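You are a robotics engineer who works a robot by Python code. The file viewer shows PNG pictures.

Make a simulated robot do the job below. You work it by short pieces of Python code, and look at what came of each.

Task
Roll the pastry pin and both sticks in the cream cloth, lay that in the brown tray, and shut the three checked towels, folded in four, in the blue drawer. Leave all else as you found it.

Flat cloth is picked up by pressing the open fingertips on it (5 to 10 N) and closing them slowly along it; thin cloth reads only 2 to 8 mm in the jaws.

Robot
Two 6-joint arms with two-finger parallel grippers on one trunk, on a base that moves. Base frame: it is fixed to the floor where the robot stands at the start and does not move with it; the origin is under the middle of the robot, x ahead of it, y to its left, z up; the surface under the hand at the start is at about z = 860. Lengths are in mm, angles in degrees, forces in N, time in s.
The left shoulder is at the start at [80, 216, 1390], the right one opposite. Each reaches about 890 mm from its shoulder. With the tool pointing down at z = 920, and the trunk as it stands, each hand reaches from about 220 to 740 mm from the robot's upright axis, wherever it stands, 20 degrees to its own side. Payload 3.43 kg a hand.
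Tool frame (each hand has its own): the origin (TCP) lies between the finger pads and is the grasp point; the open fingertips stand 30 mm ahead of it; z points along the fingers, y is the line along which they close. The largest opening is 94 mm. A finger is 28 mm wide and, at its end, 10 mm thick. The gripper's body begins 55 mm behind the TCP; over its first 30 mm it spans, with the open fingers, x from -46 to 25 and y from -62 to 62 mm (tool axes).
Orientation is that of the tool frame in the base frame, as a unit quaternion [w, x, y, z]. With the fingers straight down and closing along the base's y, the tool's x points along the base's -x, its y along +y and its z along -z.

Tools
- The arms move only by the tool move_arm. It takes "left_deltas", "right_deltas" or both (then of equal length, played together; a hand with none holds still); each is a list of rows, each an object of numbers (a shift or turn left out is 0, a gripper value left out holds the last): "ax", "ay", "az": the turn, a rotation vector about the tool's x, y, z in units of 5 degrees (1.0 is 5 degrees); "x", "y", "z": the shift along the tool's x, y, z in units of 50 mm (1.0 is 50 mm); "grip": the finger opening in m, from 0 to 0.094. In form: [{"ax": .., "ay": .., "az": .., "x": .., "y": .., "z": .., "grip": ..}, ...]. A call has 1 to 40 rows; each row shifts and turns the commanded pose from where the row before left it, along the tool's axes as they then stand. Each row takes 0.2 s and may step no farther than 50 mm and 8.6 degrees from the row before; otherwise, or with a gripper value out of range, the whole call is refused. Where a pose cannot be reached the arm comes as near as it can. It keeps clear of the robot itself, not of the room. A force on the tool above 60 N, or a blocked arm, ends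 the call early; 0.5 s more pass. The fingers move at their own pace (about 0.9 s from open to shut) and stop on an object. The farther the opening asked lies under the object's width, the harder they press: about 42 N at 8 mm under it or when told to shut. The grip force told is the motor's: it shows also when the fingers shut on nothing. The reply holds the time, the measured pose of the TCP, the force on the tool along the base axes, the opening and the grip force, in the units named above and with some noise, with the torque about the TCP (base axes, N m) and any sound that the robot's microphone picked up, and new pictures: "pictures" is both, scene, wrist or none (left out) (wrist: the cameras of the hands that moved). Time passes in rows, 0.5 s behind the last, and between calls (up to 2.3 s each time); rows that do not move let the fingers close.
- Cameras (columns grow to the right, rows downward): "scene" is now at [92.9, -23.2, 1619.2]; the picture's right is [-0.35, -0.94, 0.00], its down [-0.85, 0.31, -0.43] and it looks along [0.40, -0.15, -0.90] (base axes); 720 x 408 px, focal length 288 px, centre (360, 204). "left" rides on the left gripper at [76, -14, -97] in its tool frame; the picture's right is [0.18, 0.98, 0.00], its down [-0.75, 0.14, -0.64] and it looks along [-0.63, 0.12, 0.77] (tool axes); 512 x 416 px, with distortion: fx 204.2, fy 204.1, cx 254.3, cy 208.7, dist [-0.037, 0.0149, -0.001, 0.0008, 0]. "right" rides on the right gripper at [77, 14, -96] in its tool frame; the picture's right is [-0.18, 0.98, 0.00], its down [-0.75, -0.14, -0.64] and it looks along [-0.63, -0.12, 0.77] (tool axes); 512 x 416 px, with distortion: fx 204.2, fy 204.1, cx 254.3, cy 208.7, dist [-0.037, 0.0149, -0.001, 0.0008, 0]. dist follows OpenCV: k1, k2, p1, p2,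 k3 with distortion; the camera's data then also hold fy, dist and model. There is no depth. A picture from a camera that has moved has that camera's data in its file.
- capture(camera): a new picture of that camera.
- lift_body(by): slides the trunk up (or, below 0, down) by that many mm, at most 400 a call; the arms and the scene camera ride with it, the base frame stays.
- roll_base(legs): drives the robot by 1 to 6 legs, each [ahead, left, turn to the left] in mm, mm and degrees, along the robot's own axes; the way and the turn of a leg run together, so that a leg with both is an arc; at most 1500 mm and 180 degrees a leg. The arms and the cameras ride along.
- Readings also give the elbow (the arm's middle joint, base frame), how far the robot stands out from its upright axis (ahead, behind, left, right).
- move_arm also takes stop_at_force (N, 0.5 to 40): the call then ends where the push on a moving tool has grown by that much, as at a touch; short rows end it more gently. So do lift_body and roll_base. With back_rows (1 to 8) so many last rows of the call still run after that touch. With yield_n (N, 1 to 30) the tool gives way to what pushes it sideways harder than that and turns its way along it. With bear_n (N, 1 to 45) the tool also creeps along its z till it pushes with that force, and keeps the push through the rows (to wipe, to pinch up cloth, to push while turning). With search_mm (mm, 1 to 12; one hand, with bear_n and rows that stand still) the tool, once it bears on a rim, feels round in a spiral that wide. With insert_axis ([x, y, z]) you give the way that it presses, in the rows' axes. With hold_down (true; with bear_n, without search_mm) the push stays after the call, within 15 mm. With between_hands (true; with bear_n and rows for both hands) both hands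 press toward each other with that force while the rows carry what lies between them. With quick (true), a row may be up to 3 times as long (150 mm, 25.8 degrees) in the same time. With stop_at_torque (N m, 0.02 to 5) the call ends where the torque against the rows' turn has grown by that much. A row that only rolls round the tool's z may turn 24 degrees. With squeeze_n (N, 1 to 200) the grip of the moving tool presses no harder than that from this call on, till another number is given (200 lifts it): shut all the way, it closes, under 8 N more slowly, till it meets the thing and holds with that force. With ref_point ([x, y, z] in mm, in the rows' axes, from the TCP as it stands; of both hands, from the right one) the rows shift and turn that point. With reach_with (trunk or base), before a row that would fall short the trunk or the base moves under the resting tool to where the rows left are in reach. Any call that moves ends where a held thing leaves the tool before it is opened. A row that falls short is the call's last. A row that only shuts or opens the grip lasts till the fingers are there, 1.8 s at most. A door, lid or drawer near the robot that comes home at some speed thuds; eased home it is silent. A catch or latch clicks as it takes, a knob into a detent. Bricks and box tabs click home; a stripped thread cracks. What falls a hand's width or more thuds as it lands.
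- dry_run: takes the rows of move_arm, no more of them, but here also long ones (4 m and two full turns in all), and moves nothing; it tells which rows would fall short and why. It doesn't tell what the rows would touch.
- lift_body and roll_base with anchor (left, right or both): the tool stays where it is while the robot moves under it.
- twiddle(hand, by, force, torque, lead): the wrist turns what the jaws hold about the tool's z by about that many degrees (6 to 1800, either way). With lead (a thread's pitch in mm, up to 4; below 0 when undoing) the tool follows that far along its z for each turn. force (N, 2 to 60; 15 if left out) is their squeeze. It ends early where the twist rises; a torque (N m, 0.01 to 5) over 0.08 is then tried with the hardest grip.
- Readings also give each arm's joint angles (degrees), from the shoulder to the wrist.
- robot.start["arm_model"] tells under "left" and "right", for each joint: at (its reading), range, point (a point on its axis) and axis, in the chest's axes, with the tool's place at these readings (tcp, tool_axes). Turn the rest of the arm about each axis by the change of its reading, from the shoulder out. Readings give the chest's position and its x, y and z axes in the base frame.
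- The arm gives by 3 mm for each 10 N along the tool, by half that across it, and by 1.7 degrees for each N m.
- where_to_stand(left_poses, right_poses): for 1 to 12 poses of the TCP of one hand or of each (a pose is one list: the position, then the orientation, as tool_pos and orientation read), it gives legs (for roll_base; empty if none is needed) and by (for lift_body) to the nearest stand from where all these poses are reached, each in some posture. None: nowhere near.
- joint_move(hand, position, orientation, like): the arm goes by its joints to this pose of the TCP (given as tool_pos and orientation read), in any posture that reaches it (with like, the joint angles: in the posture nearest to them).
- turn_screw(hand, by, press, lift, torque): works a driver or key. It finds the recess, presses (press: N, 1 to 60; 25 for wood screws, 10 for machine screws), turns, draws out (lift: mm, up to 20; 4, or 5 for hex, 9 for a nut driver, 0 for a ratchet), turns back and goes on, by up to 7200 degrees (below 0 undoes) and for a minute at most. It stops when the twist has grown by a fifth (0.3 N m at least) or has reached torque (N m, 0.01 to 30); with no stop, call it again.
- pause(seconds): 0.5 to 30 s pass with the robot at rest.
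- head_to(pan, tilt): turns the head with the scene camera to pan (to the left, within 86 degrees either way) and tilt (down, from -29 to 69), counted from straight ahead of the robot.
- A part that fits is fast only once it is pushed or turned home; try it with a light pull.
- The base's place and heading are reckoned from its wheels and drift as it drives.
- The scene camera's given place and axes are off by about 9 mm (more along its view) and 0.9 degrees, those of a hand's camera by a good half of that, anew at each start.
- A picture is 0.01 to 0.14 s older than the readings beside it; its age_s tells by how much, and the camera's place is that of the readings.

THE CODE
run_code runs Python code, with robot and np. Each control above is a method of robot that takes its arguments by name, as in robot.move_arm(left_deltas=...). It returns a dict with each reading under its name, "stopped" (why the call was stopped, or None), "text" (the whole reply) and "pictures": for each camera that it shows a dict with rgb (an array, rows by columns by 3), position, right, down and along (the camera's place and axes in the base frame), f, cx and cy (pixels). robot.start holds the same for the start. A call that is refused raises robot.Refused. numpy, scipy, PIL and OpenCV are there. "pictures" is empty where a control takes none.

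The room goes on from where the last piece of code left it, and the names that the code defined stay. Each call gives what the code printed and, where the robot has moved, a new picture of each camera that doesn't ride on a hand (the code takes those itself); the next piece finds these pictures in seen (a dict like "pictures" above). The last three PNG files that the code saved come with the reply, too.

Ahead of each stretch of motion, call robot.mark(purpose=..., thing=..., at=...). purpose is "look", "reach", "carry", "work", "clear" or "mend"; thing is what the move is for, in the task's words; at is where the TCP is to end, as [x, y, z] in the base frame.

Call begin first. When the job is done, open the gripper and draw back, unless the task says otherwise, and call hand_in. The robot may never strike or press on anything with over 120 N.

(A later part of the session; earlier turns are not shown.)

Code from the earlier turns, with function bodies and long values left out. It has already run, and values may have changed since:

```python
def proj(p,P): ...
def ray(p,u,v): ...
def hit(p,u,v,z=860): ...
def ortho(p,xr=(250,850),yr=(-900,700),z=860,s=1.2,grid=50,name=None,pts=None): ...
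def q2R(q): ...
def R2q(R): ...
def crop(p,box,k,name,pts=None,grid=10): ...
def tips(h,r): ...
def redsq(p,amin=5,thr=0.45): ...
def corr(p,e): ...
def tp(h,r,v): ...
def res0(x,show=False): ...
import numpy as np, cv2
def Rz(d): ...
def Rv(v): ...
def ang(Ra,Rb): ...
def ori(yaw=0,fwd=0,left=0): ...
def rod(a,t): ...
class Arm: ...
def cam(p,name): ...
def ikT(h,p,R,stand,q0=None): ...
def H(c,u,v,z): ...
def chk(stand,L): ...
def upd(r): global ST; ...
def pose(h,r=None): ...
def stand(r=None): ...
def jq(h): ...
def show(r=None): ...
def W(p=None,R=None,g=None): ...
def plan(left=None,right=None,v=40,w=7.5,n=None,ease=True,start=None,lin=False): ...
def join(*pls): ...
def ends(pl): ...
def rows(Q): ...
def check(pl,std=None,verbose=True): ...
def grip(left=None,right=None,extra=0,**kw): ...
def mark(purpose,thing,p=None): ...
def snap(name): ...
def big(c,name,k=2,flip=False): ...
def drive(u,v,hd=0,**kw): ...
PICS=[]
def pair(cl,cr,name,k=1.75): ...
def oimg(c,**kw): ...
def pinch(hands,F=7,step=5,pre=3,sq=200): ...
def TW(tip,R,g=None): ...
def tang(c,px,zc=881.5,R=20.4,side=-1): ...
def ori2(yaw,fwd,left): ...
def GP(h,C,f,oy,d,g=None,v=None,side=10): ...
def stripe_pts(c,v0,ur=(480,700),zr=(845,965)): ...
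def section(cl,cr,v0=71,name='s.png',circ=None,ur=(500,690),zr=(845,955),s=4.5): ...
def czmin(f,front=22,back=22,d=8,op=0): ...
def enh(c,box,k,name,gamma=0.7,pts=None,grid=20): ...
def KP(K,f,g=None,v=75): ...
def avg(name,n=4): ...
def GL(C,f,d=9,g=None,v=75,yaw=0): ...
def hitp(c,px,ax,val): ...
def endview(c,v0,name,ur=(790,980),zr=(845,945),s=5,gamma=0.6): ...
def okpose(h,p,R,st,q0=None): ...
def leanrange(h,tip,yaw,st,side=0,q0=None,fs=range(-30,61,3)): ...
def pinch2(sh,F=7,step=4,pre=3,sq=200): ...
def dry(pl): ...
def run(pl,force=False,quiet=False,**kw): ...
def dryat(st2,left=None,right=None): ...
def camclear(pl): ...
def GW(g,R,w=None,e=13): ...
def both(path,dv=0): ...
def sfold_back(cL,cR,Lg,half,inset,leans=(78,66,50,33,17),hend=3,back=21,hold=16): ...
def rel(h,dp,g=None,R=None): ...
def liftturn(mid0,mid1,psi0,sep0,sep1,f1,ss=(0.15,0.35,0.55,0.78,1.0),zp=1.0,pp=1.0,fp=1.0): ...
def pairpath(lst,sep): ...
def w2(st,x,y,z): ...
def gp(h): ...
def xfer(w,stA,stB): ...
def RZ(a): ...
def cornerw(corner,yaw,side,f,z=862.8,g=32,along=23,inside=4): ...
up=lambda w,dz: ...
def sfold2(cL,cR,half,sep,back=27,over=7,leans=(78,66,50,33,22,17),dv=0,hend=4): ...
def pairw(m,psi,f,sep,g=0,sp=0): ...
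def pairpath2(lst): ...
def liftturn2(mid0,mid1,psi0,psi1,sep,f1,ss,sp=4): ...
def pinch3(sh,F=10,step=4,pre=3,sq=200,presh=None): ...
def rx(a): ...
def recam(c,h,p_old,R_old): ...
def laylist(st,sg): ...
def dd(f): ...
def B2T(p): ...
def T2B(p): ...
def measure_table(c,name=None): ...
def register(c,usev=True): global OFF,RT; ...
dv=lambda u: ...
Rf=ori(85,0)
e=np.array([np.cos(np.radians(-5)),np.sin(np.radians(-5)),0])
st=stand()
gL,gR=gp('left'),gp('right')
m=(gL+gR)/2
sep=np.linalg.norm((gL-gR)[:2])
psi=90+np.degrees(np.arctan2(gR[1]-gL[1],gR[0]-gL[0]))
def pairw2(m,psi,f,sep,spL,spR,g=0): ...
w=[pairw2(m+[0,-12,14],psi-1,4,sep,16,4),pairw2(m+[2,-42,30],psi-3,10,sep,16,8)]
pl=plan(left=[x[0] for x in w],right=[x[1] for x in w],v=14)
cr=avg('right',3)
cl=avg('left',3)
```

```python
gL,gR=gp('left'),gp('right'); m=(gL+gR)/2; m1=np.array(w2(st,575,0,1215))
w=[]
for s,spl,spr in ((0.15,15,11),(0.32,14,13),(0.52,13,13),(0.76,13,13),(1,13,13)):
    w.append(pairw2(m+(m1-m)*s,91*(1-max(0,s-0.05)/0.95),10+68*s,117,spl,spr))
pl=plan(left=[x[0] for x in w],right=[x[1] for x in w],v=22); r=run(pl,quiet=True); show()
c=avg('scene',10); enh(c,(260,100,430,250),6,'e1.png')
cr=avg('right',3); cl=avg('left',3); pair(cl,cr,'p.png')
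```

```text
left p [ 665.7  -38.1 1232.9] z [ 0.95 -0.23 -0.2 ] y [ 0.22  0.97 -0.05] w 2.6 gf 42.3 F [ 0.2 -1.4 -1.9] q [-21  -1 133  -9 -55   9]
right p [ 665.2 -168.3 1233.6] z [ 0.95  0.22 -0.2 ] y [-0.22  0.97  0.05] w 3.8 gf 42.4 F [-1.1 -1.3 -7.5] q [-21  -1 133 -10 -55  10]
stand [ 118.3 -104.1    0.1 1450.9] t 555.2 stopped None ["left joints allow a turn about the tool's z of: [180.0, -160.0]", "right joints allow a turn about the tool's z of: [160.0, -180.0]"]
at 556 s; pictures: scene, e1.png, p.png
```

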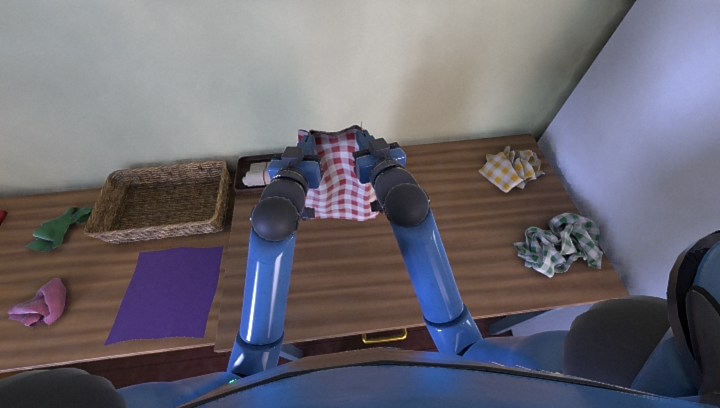

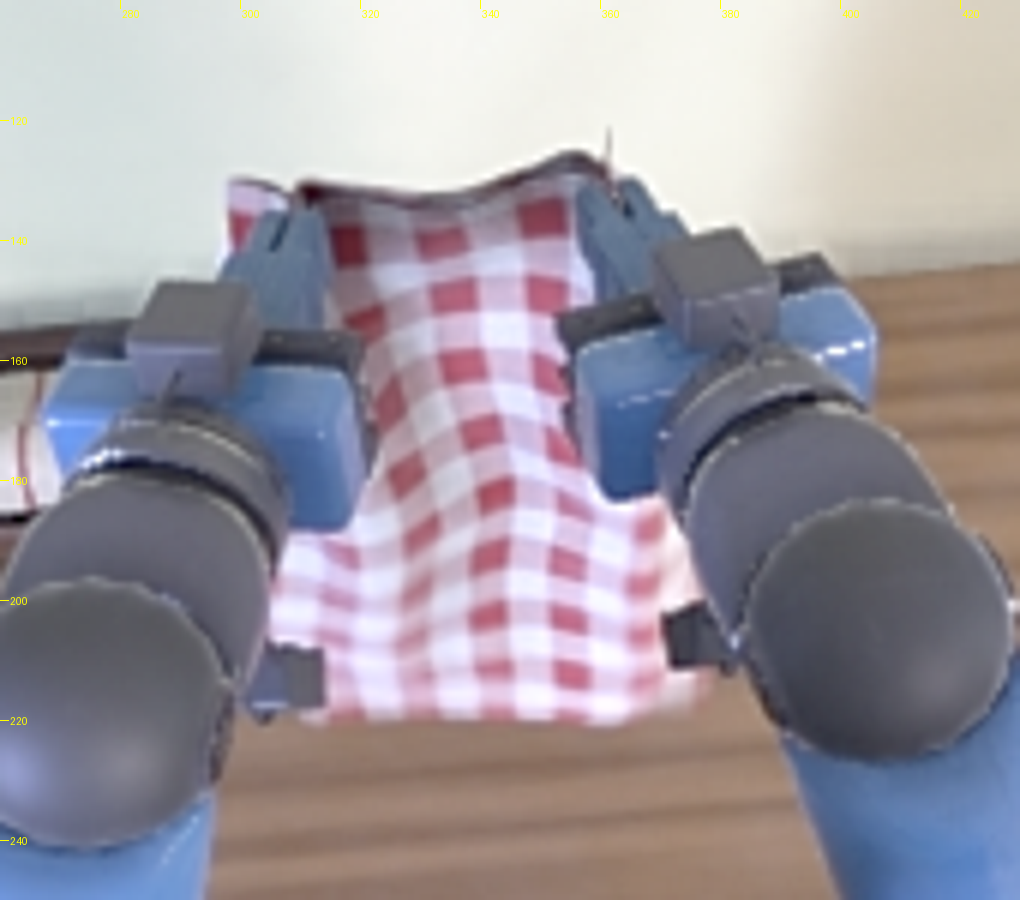

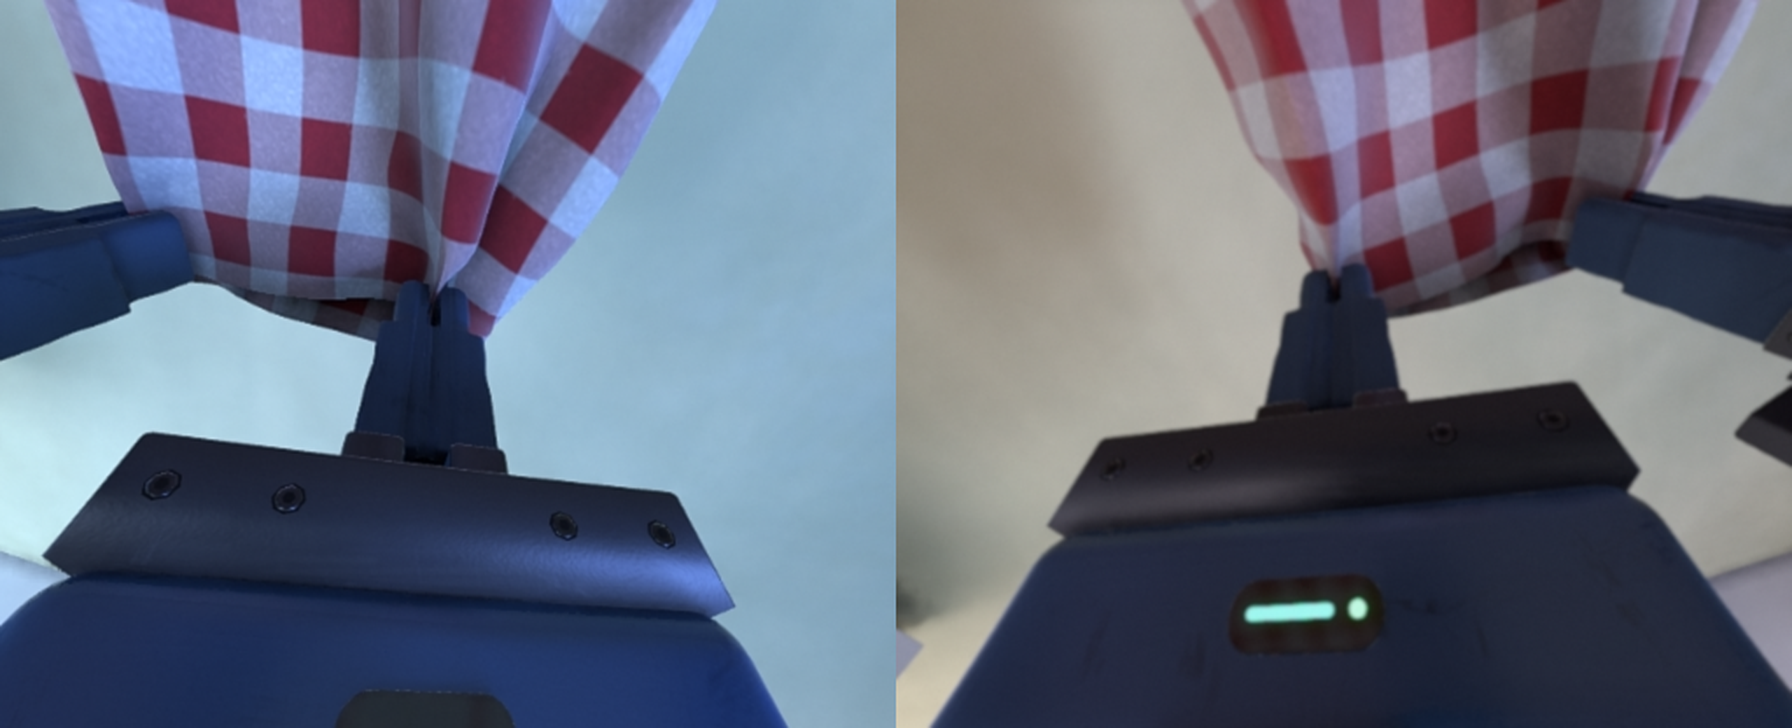

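```python
mark('carry','red checked towel',(460,118,1233))
drive(-85,0,11.6)
c=avg('scene',6); register(c); c=avg('scene',6)
_=ortho(c,(280,700),(-300,350),z=860,s=2,grid=20,name='o.png'); show()
```

```text
left p [ 436.  171. 1233.] z [ 0.98 -0.04 -0.2 ] y [ 0.03  1.   -0.05] w 2.6 gf 42.3 F [ 2.5 -0.2 -2.1] q [-21  -1 133  -9 -55  10]
right p [ 459.8   43.5 1234.2] z [ 0.89  0.4  -0.2 ] y [-0.4   0.91  0.05] w 3.8 gf 41.8 F [-0.6 -1.2 -5.7] q [-21  -1 133  -9 -55  10]
stand [ -89.7    3.1   11.  1450.9] t 558.5 stopped None []
edge n 225 v range -846.5 221.5 u at v=-183: 341.6 slope deg 0.42 handle None None
stand now [ -87.6   -0.    11.5 1450.9]
left p [ 436.8  171.6 1233. ] z [ 0.98 -0.04 -0.2 ] y [ 0.03  1.   -0.05] w 2.6 gf 42.3 F [ 2.5 -0.2 -2.1] q [-21  -1 133  -9 -55  10]
right p [ 461.5   44.3 1234.2] z [ 0.89  0.41 -0.2 ] y [-0.41  0.91  0.05] w 3.8 gf 41.8 F [-0.5 -1.2 -5.7] q [-21  -1 133  -9 -55  10]
stand [ -87.6   -0.    11.5 1450.9] t 558.5 stopped None []
at 559 s; pictures: scene, o.png
```

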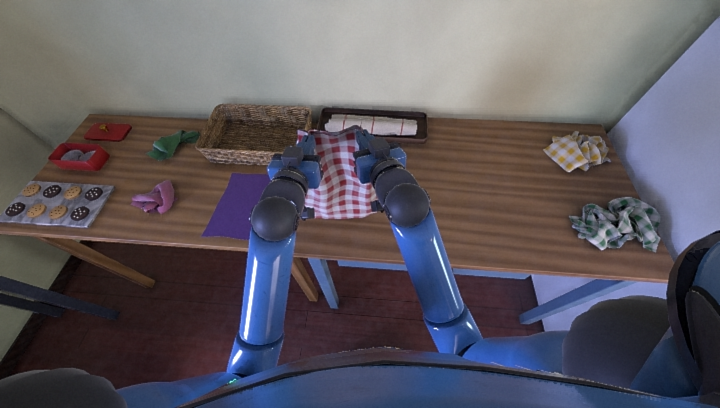

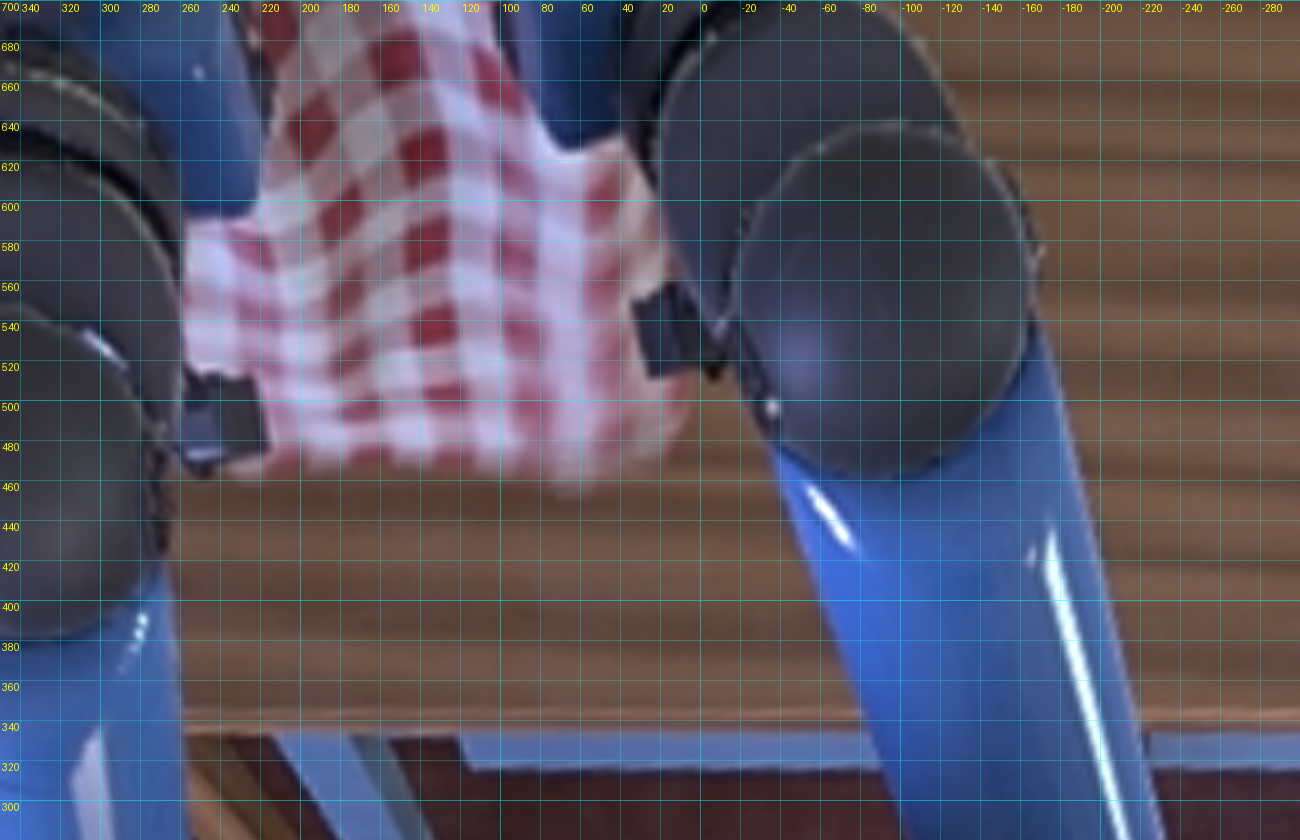

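```python
mark('work','red checked towel',(455,115,893))
vc=115
L,Rr=pairpath2([((520,vc,1192),1,78,122,12),((508,vc,1165),0,76,125,12),((460,vc,1133),0,72,126,11),((402,vc,1085),0,66,126,11),((342,vc,1030),0,58,126,11)])
pl=plan(left=L,right=Rr,v=18); r=run(pl,quiet=True); show()
c=avg('scene',8); _=ortho(c,(280,600),(-80,300),z=862,s=3.2,grid=20,name='o.png')
cr=avg('right',3); cl=avg('left',3); pair(cl,cr,'p.png')
```

```text
left p [ 324.9  183.2 1056.7] z [ 0.83 -0.19 -0.52] y [ 0.16  0.98 -0.1 ] w 2.6 gf 42.5 F [3.6 1.3 1.9] q [-12 -23 131  14 -50  -8]
right p [ 325.1   45.2 1056.2] z [ 0.84  0.19 -0.52] y [-0.16  0.98  0.1 ] w 3.8 gf 41.7 F [ 1.   0.2 -4.1] q [-48 -18 127 -43 -68  55]
stand [ -85.8   -1.2   11.4 1450.9] t 563.1 stopped None ["left joints allow a turn about the tool's z of: [160.0, -180.0]", "right joints allow a turn about the tool's z of: [110.0, -220.0]"]
at 563 s; pictures: scene, o.png, p.png
```

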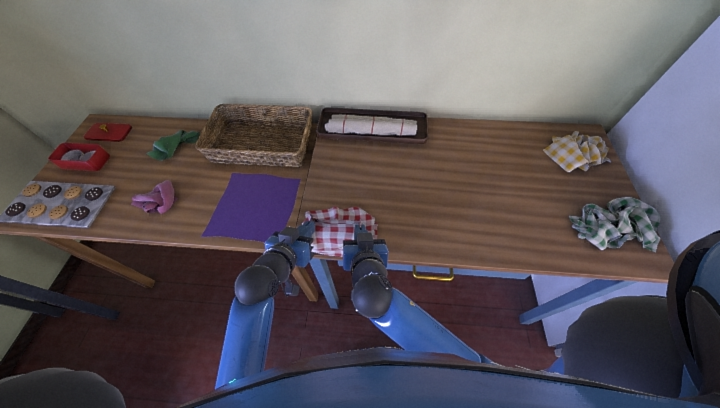

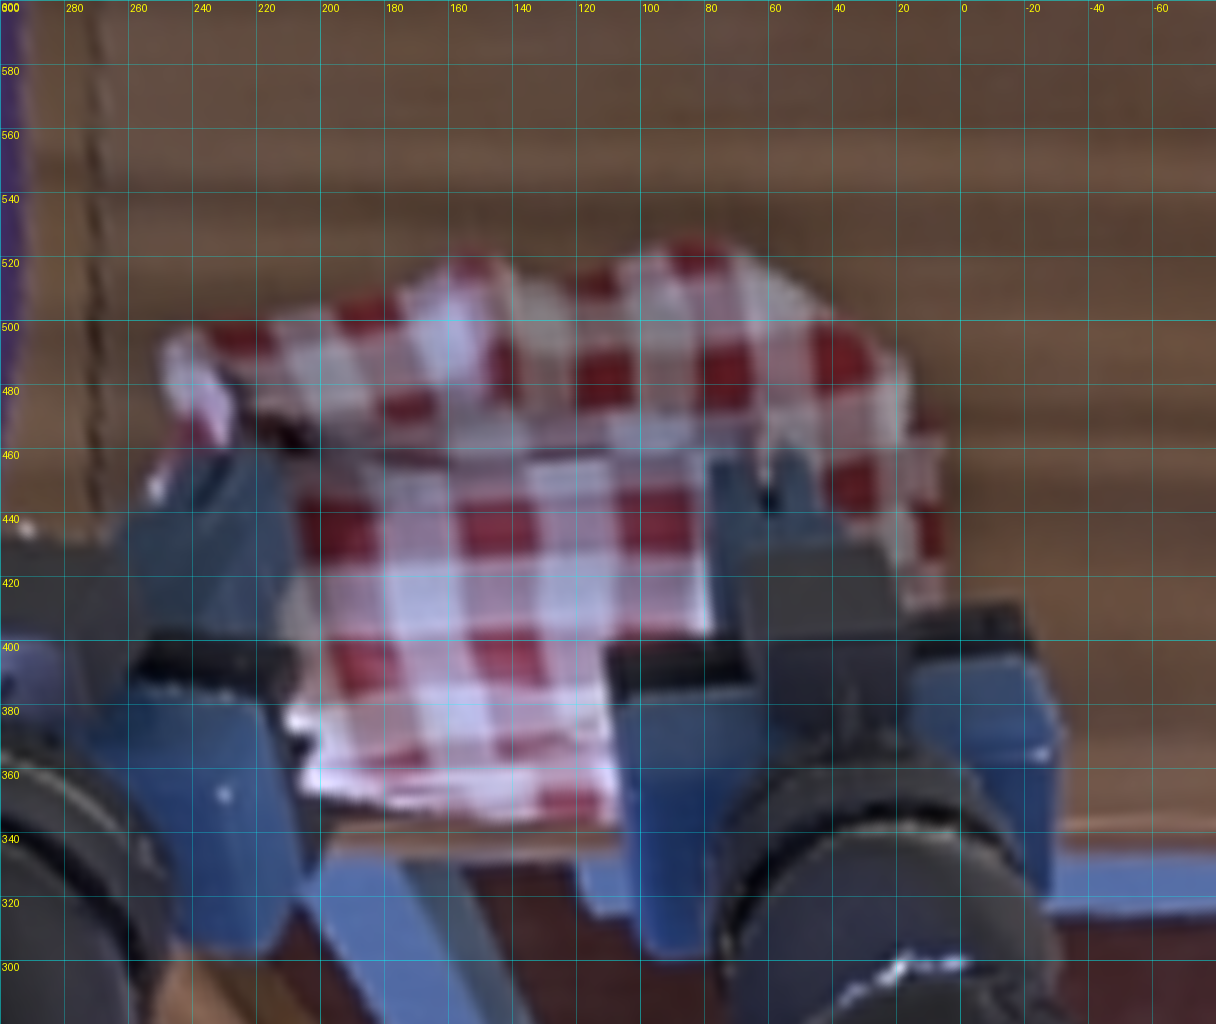

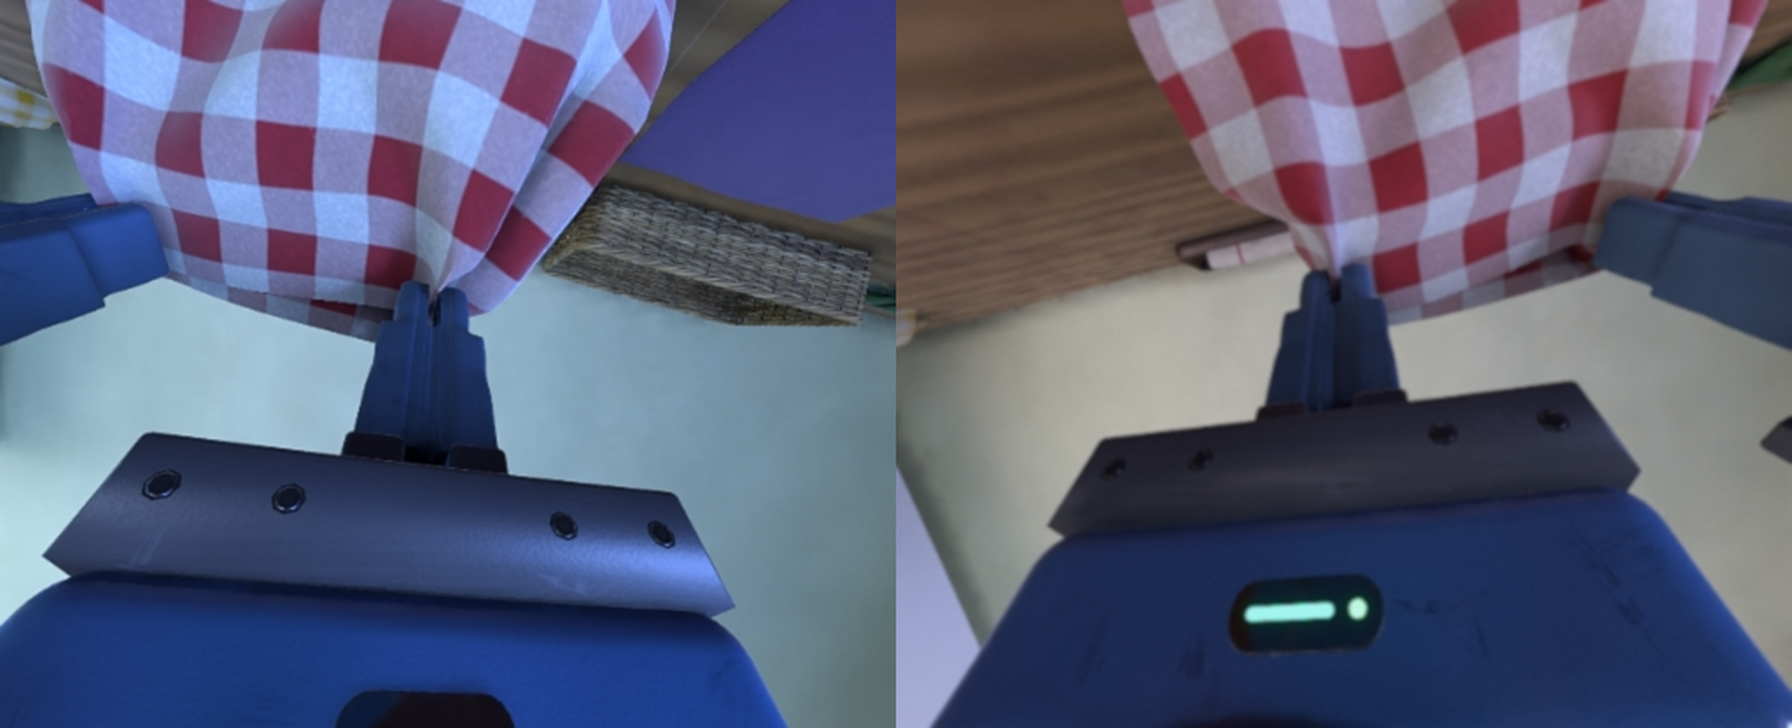

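```python
for la in (52,46,40):
    L,Rr=pairpath2([((318,vc,1032),0,la+3,126,11),((292,vc,1030),0,la,126,11)])
    pl=plan(left=L,right=Rr,v=12); t=robot.dry_run(**{h+'_deltas':rows(Q) for h,Q in pl.items()})['text']; print(la,t[:100])
    if 'every row' in t: break
r=run(pl,quiet=True); show()
c=avg('scene',8); _=ortho(c,(280,600),(-80,300),z=862,s=3.2,grid=20,name='o.png')
```

```text
52 every row is in reach
left p [ 276.6  183.3 1058.4] z [ 0.77 -0.19 -0.6 ] y [ 0.15  0.98 -0.12] w 2.6 gf 41.6 F [ 4.7 -0.2 -1.2] q [-13 -29 138  12 -57  -6]
right p [ 277.1   45.5 1058.2] z [ 0.77  0.2  -0.61] y [-0.16  0.98  0.12] w 3.8 gf 42.7 F [ 1.8  0.2 -4.6] q [-56 -20 132 -41 -77  58]
stand [ -85.8   -1.3   11.4 1450.9] t 564.9 stopped None ["left joints allow a turn about the tool's z of: [160.0, -170.0]", "right joints allow a turn about the tool's z of: [110.0, -230.0]"]
at 565 s; pictures: scene, o.png
```

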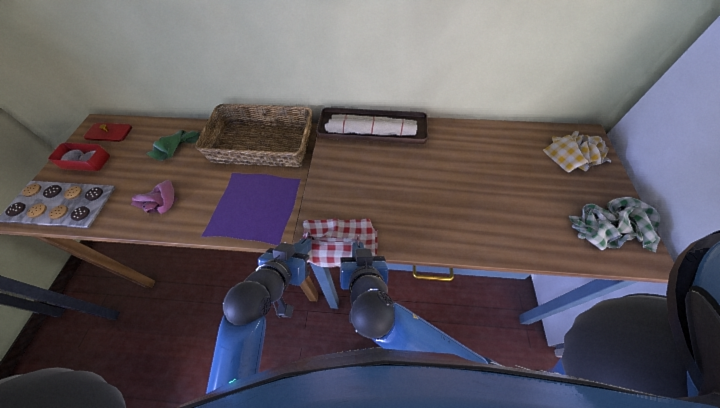

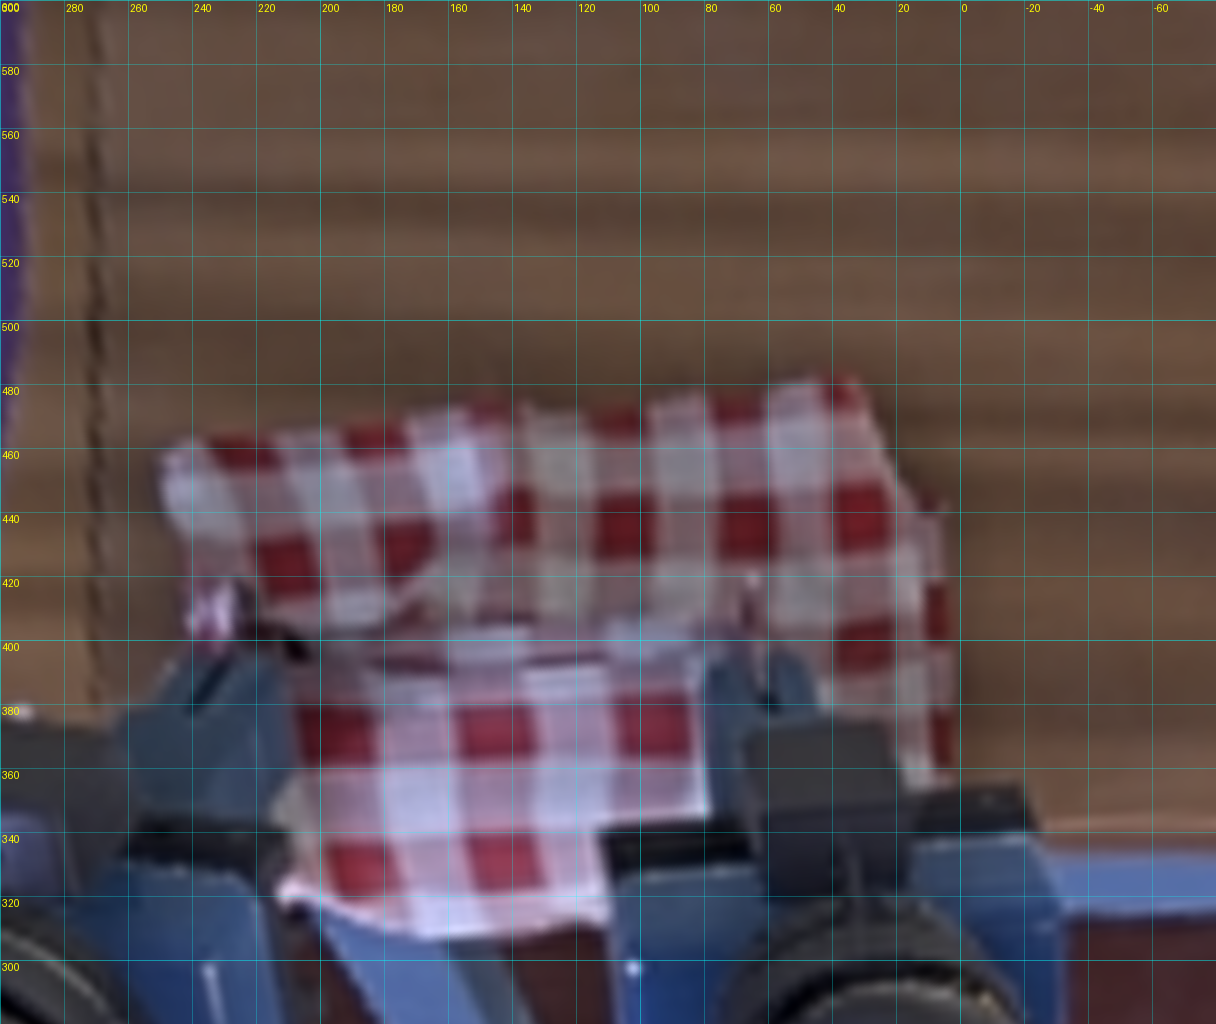

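```python
lst,e2,d2=sfold2((460,247),(483,12),167,126,back=27,over=3,leans=(52,48,42,32,22,15),hend=7)
print(np.round([l[0] for l in lst]),lst[0][1])
L,Rr=pairpath2([l+(10,) for l in lst[1:]])
pl=plan(left=L,right=Rr,v=16); r=run(pl,quiet=True); show()
cr=avg('right',3); cl=avg('left',3); pair(cl,cr,'p.png')
c=avg('scene',8); _=ortho(c,(280,600),(-80,300),z=865,s=3.2,grid=20,name='o.png')
```

```text
[[ 305.  113. 1015.]
 [ 340.  117.  978.]
 [ 375.  120.  942.]
 [ 410.  123.  906.]
 [ 448.  127.  884.]
 [ 445.  127.  868.]] 5.589868959827794
left p [443.2 195.3 899.9] z [ 0.28 -0.14 -0.95] y [-0.05  0.99 -0.16] w 2.6 gf 41.8 F [ 0.2 -1.6  0.1] q [-12  13  82   8 -79   4]
right p [456.1  59.1 900. ] z [ 0.24  0.2  -0.95] y [-0.14  0.98  0.17] w 3.8 gf 42.0 F [ 2.   2.2 -0.6] q [-19  12  83   3 -77  23]
stand [ -86.2   -1.3   11.4 1450.9] t 569.0 stopped None ["left joints allow a turn about the tool's z of: [170.0, -160.0]", "right joints allow a turn about the tool's z of: [150.0, -190.0]"]
at 569 s; pictures: scene, p.png, o.png
```

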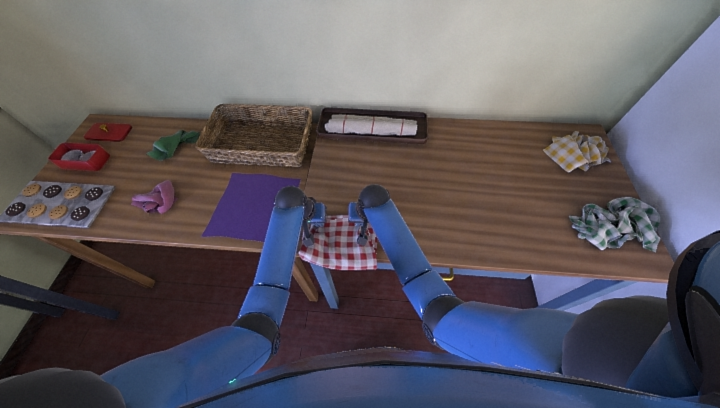

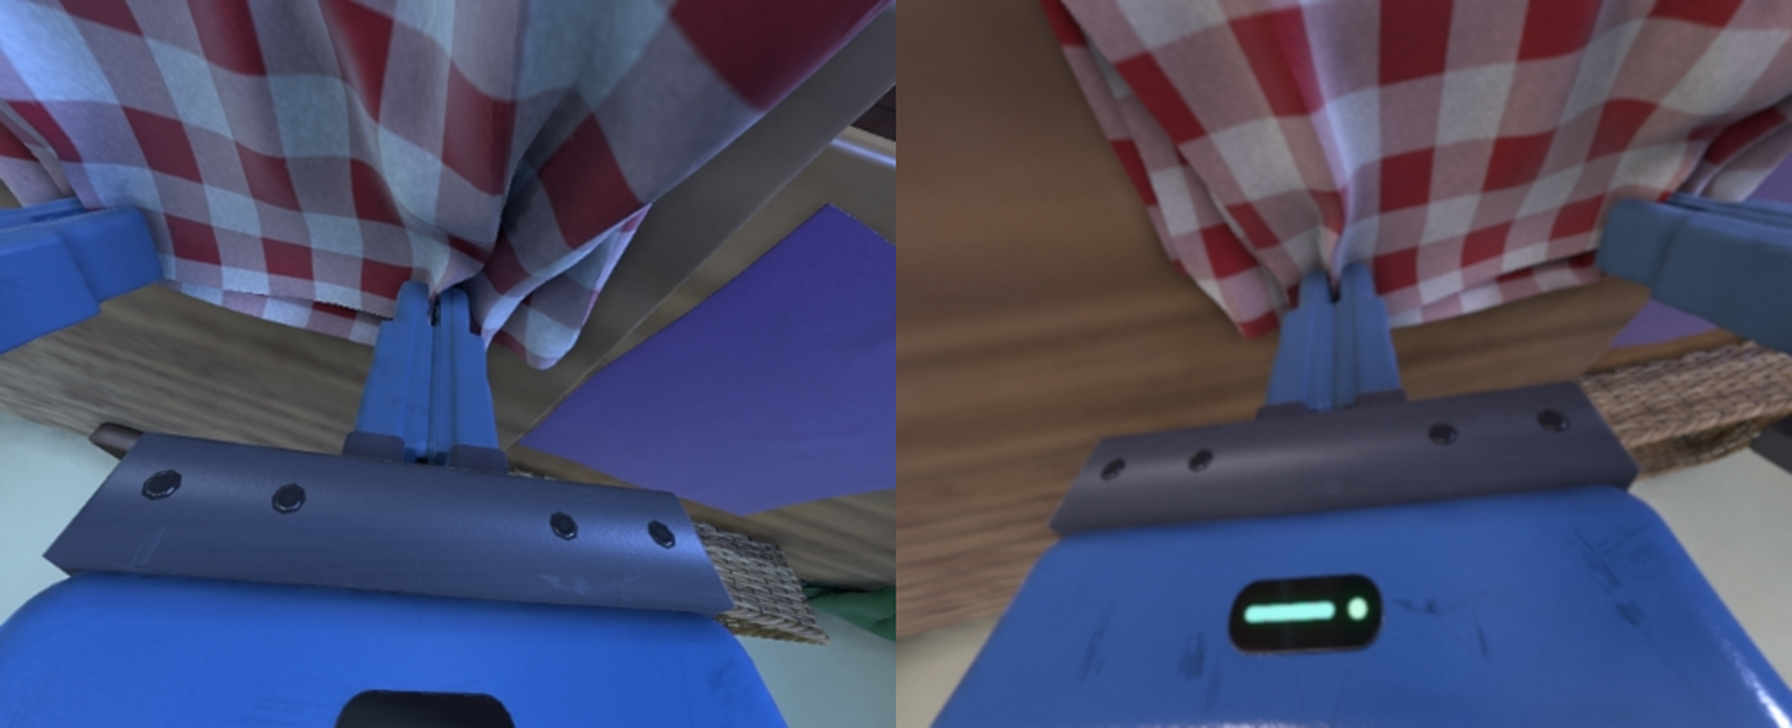

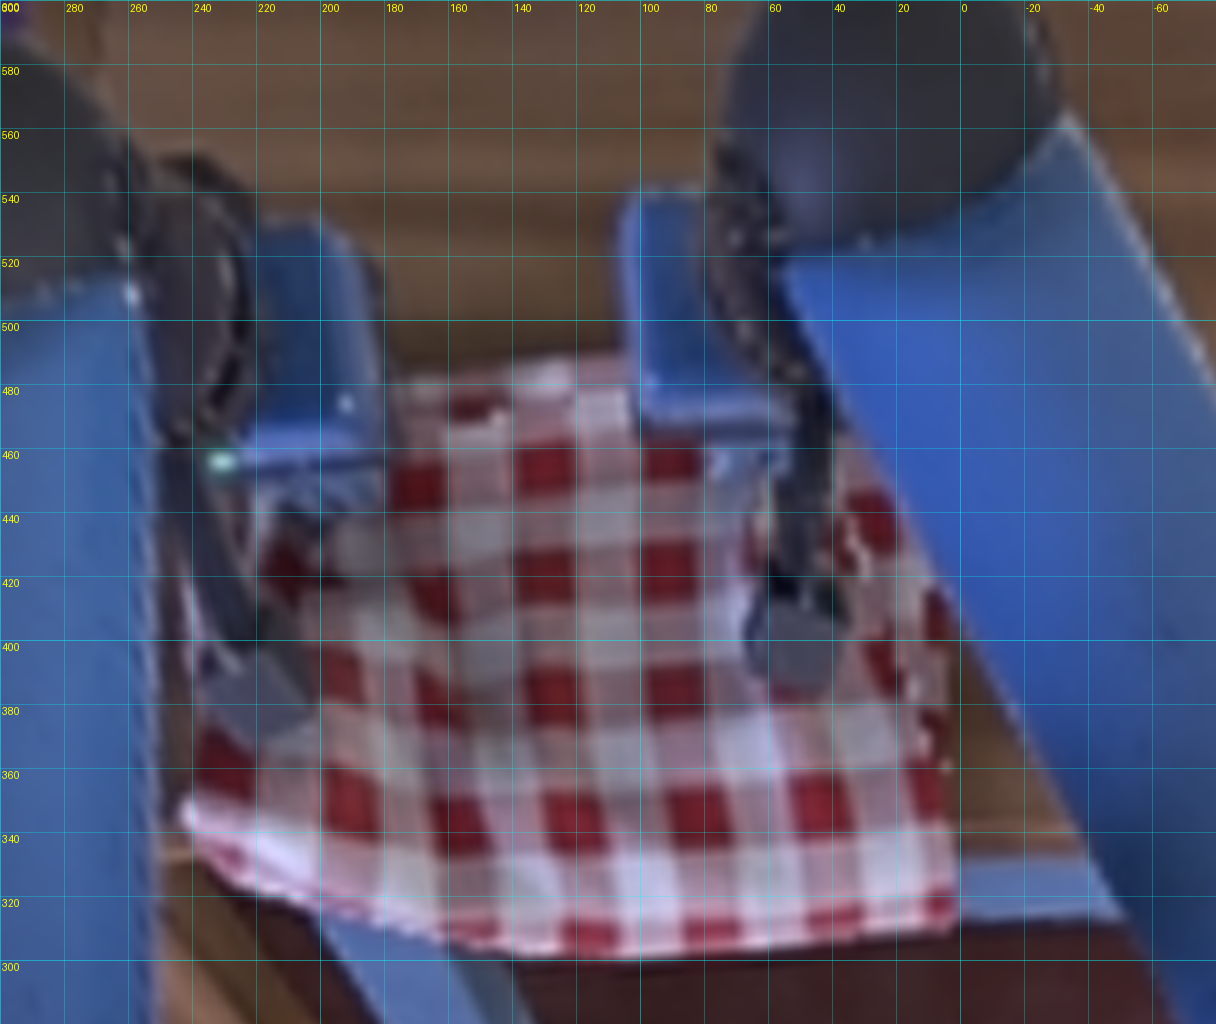

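```python
gL,gR=gp('left'),gp('right'); m=(gL+gR)/2; d3=np.array([d2[0],d2[1],0]); yaw=lst[0][1]
def pw(m,psi,f,sep,sp,g): return pairw(m,psi,f,sep,g,sp)
m0=np.array([m[0],m[1],0])-3*d3
ws=[pw(m0+[0,0,866],yaw,12,128,8,0),pw(m0+[0,0,865.5],yaw,10,148,4,24),pw(m0+[0,0,865.5],yaw,10,172,2,48),pw(m0+[0,0,867],yaw,10,174,2,48)]
pl=plan(left=[w[0] for w in ws],right=[w[1] for w in ws],n=11); r=run(pl,quiet=True); show()
mark('clear','red checked towel',(450,127,960))
pl=plan(left=[rel('left',(0,0,60),48)],right=[rel('right',(0,0,60),48)],v=22); r=run(pl,quiet=True)
cr=avg('right',3); cl=avg('left',3); pair(cl,cr,'p.png')
c=avg('scene',8); _=ortho(c,(280,600),(-80,300),z=868,s=3.2,grid=20,name='o.png')
```

```text
left p [440.2 215.5 898.1] z [ 0.17 -0.02 -0.99] y [-0.09  1.   -0.04] w 49.0 gf 0.0 F [ 2.3 -1.   1.6] q [-12  16  78   1 -85   6]
right p [458.   39.2 898.4] z [ 0.16  0.05 -0.99] y [-0.1   0.99  0.03] w 49.2 gf 0.1 F [ 1.8  2.  -2.3] q [-19  15  80  -2 -85  24]
stand [ -85.6   -1.2   11.4 1450.9] t 573.3 stopped None ["left joints allow a turn about the tool's z of: [170.0, -160.0]", "right joints allow a turn about the tool's z of: [140.0, -190.0]"]
at 575 s; pictures: scene, p.png, o.png
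```

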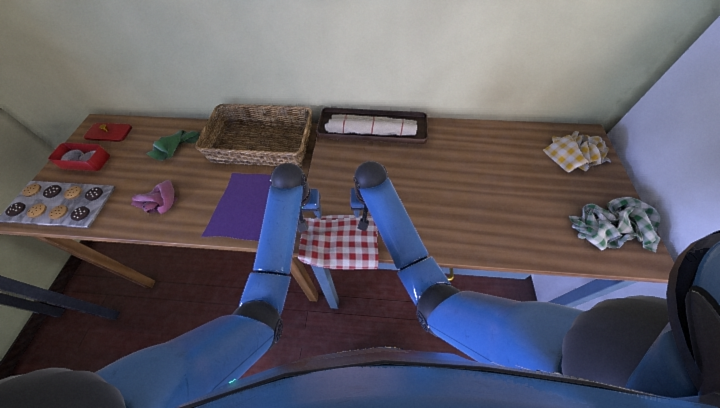

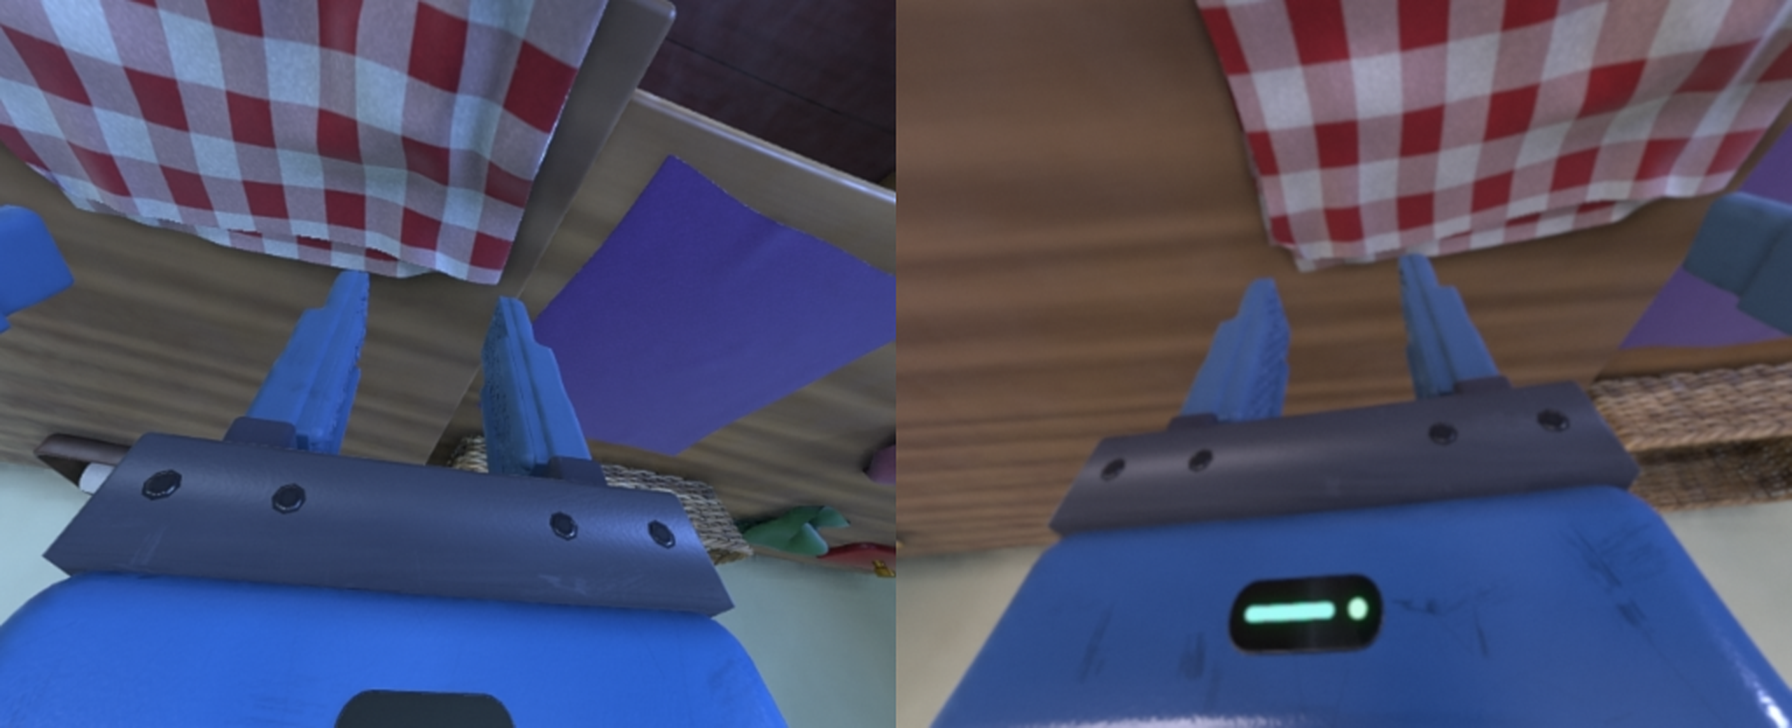

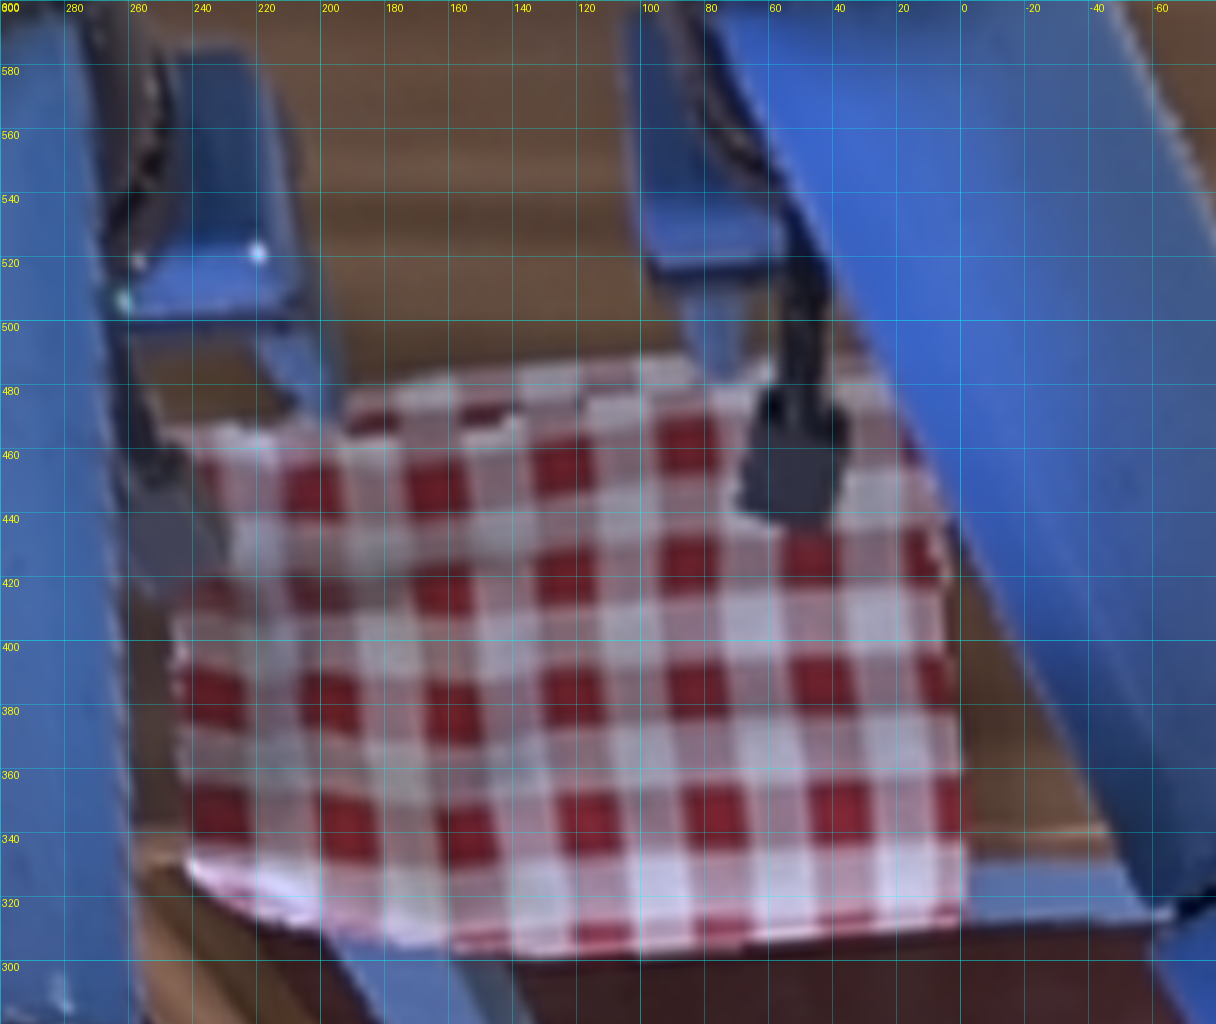

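```python
c=avg('scene',16)
_=ortho(c,(380,980),(-900,-550),z=870,s=2.5,grid=50,name='o.png')
print(len(PICS))
```

```text
63
at 575 s; pictures: o.png
```

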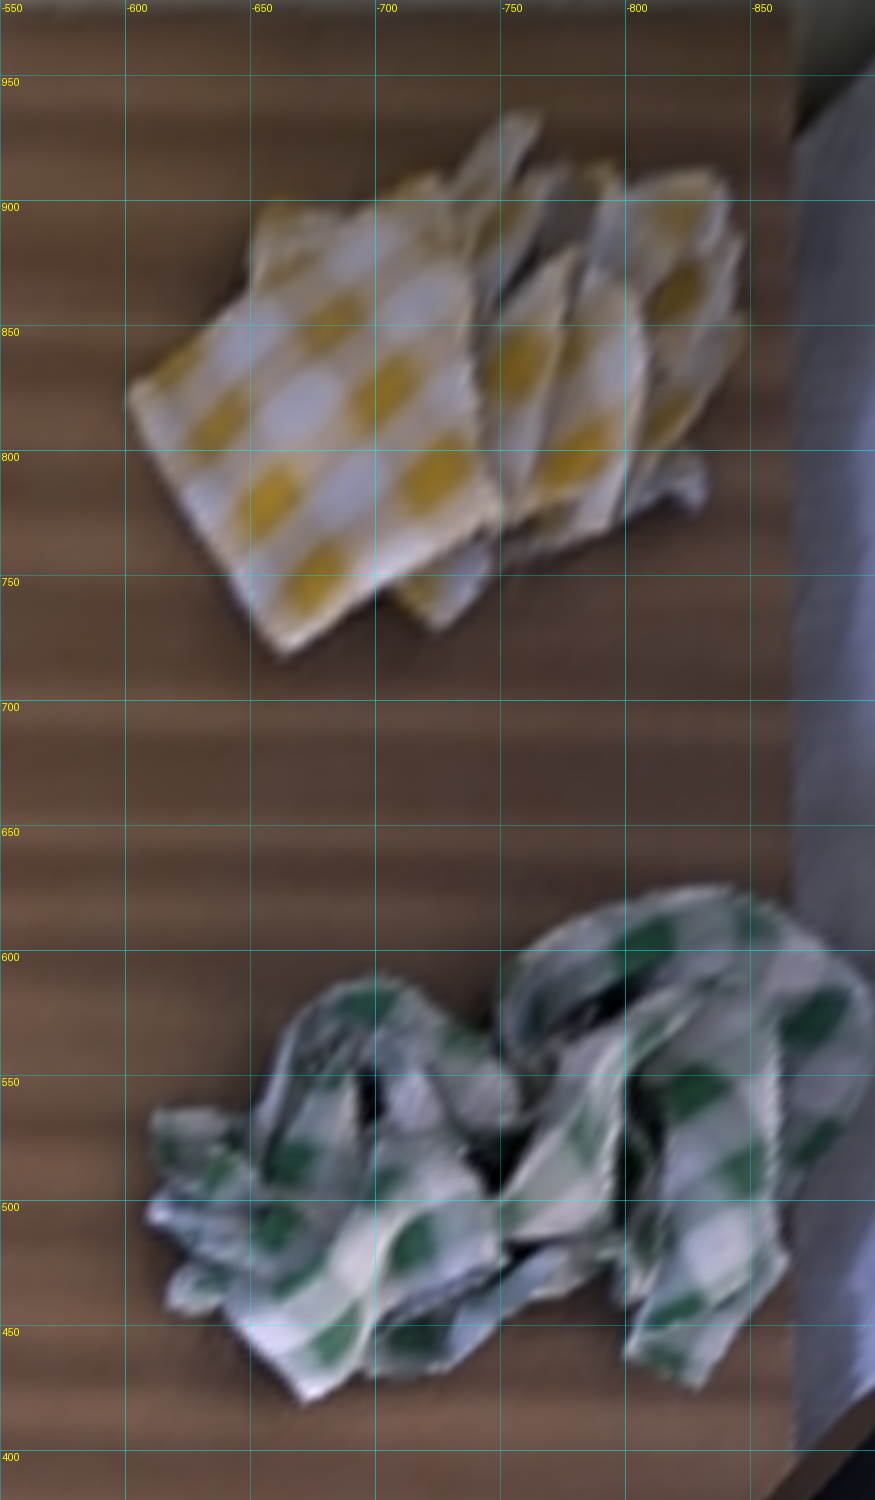

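```python
st=stand(); st5=(40,-300,0,1451)
mark('reach','green checked towel',(530,-632,892))
pl=plan(right=[xfer(TW((528,-630,950),ori(0,0),32),st,st5)],left=[xfer(TW((560,-130,1000),ori(0,10),32),st,st5)],v=35); r=run(pl,quiet=True)
drive(*st5[:3])
c=avg('scene',4); register(c)
cr=avg('right',4); big(cr,'r.png')
_=ortho(cr,(420,620),(-760,-560),z=863,s=5,grid=20,name='o1.png')
```

```text
left p [ 553.6 -128.7 1029.4] z [ 0.18 -0.   -0.98] y [-0.01  1.   -0.  ] w 33.1 gf 0.1 F [ 0.1 -1.5  0.9] q [  -7   11  109   -1 -110    6]
right p [ 530.4 -628.9  980.7] z [ 0.01 -0.   -1.  ] y [-0.  1. -0.] w 33.1 gf 0.0 F [ 0.6  1.3 -2.2] q [  16   12   99    0 -111  -16]
stand [  39.7 -300.1    0.3 1450.9] t 579.6 stopped None []
edge n 122 v range -606.5 -74.5 u at v=-183: 349.2 slope deg 0.43 handle (np.float64(-115.0), np.float64(-248.5)) 331.7999999999997
stand now [  36.5 -303.7    0.8 1450.9]
at 580 s; pictures: scene, r.png, o1.png
```

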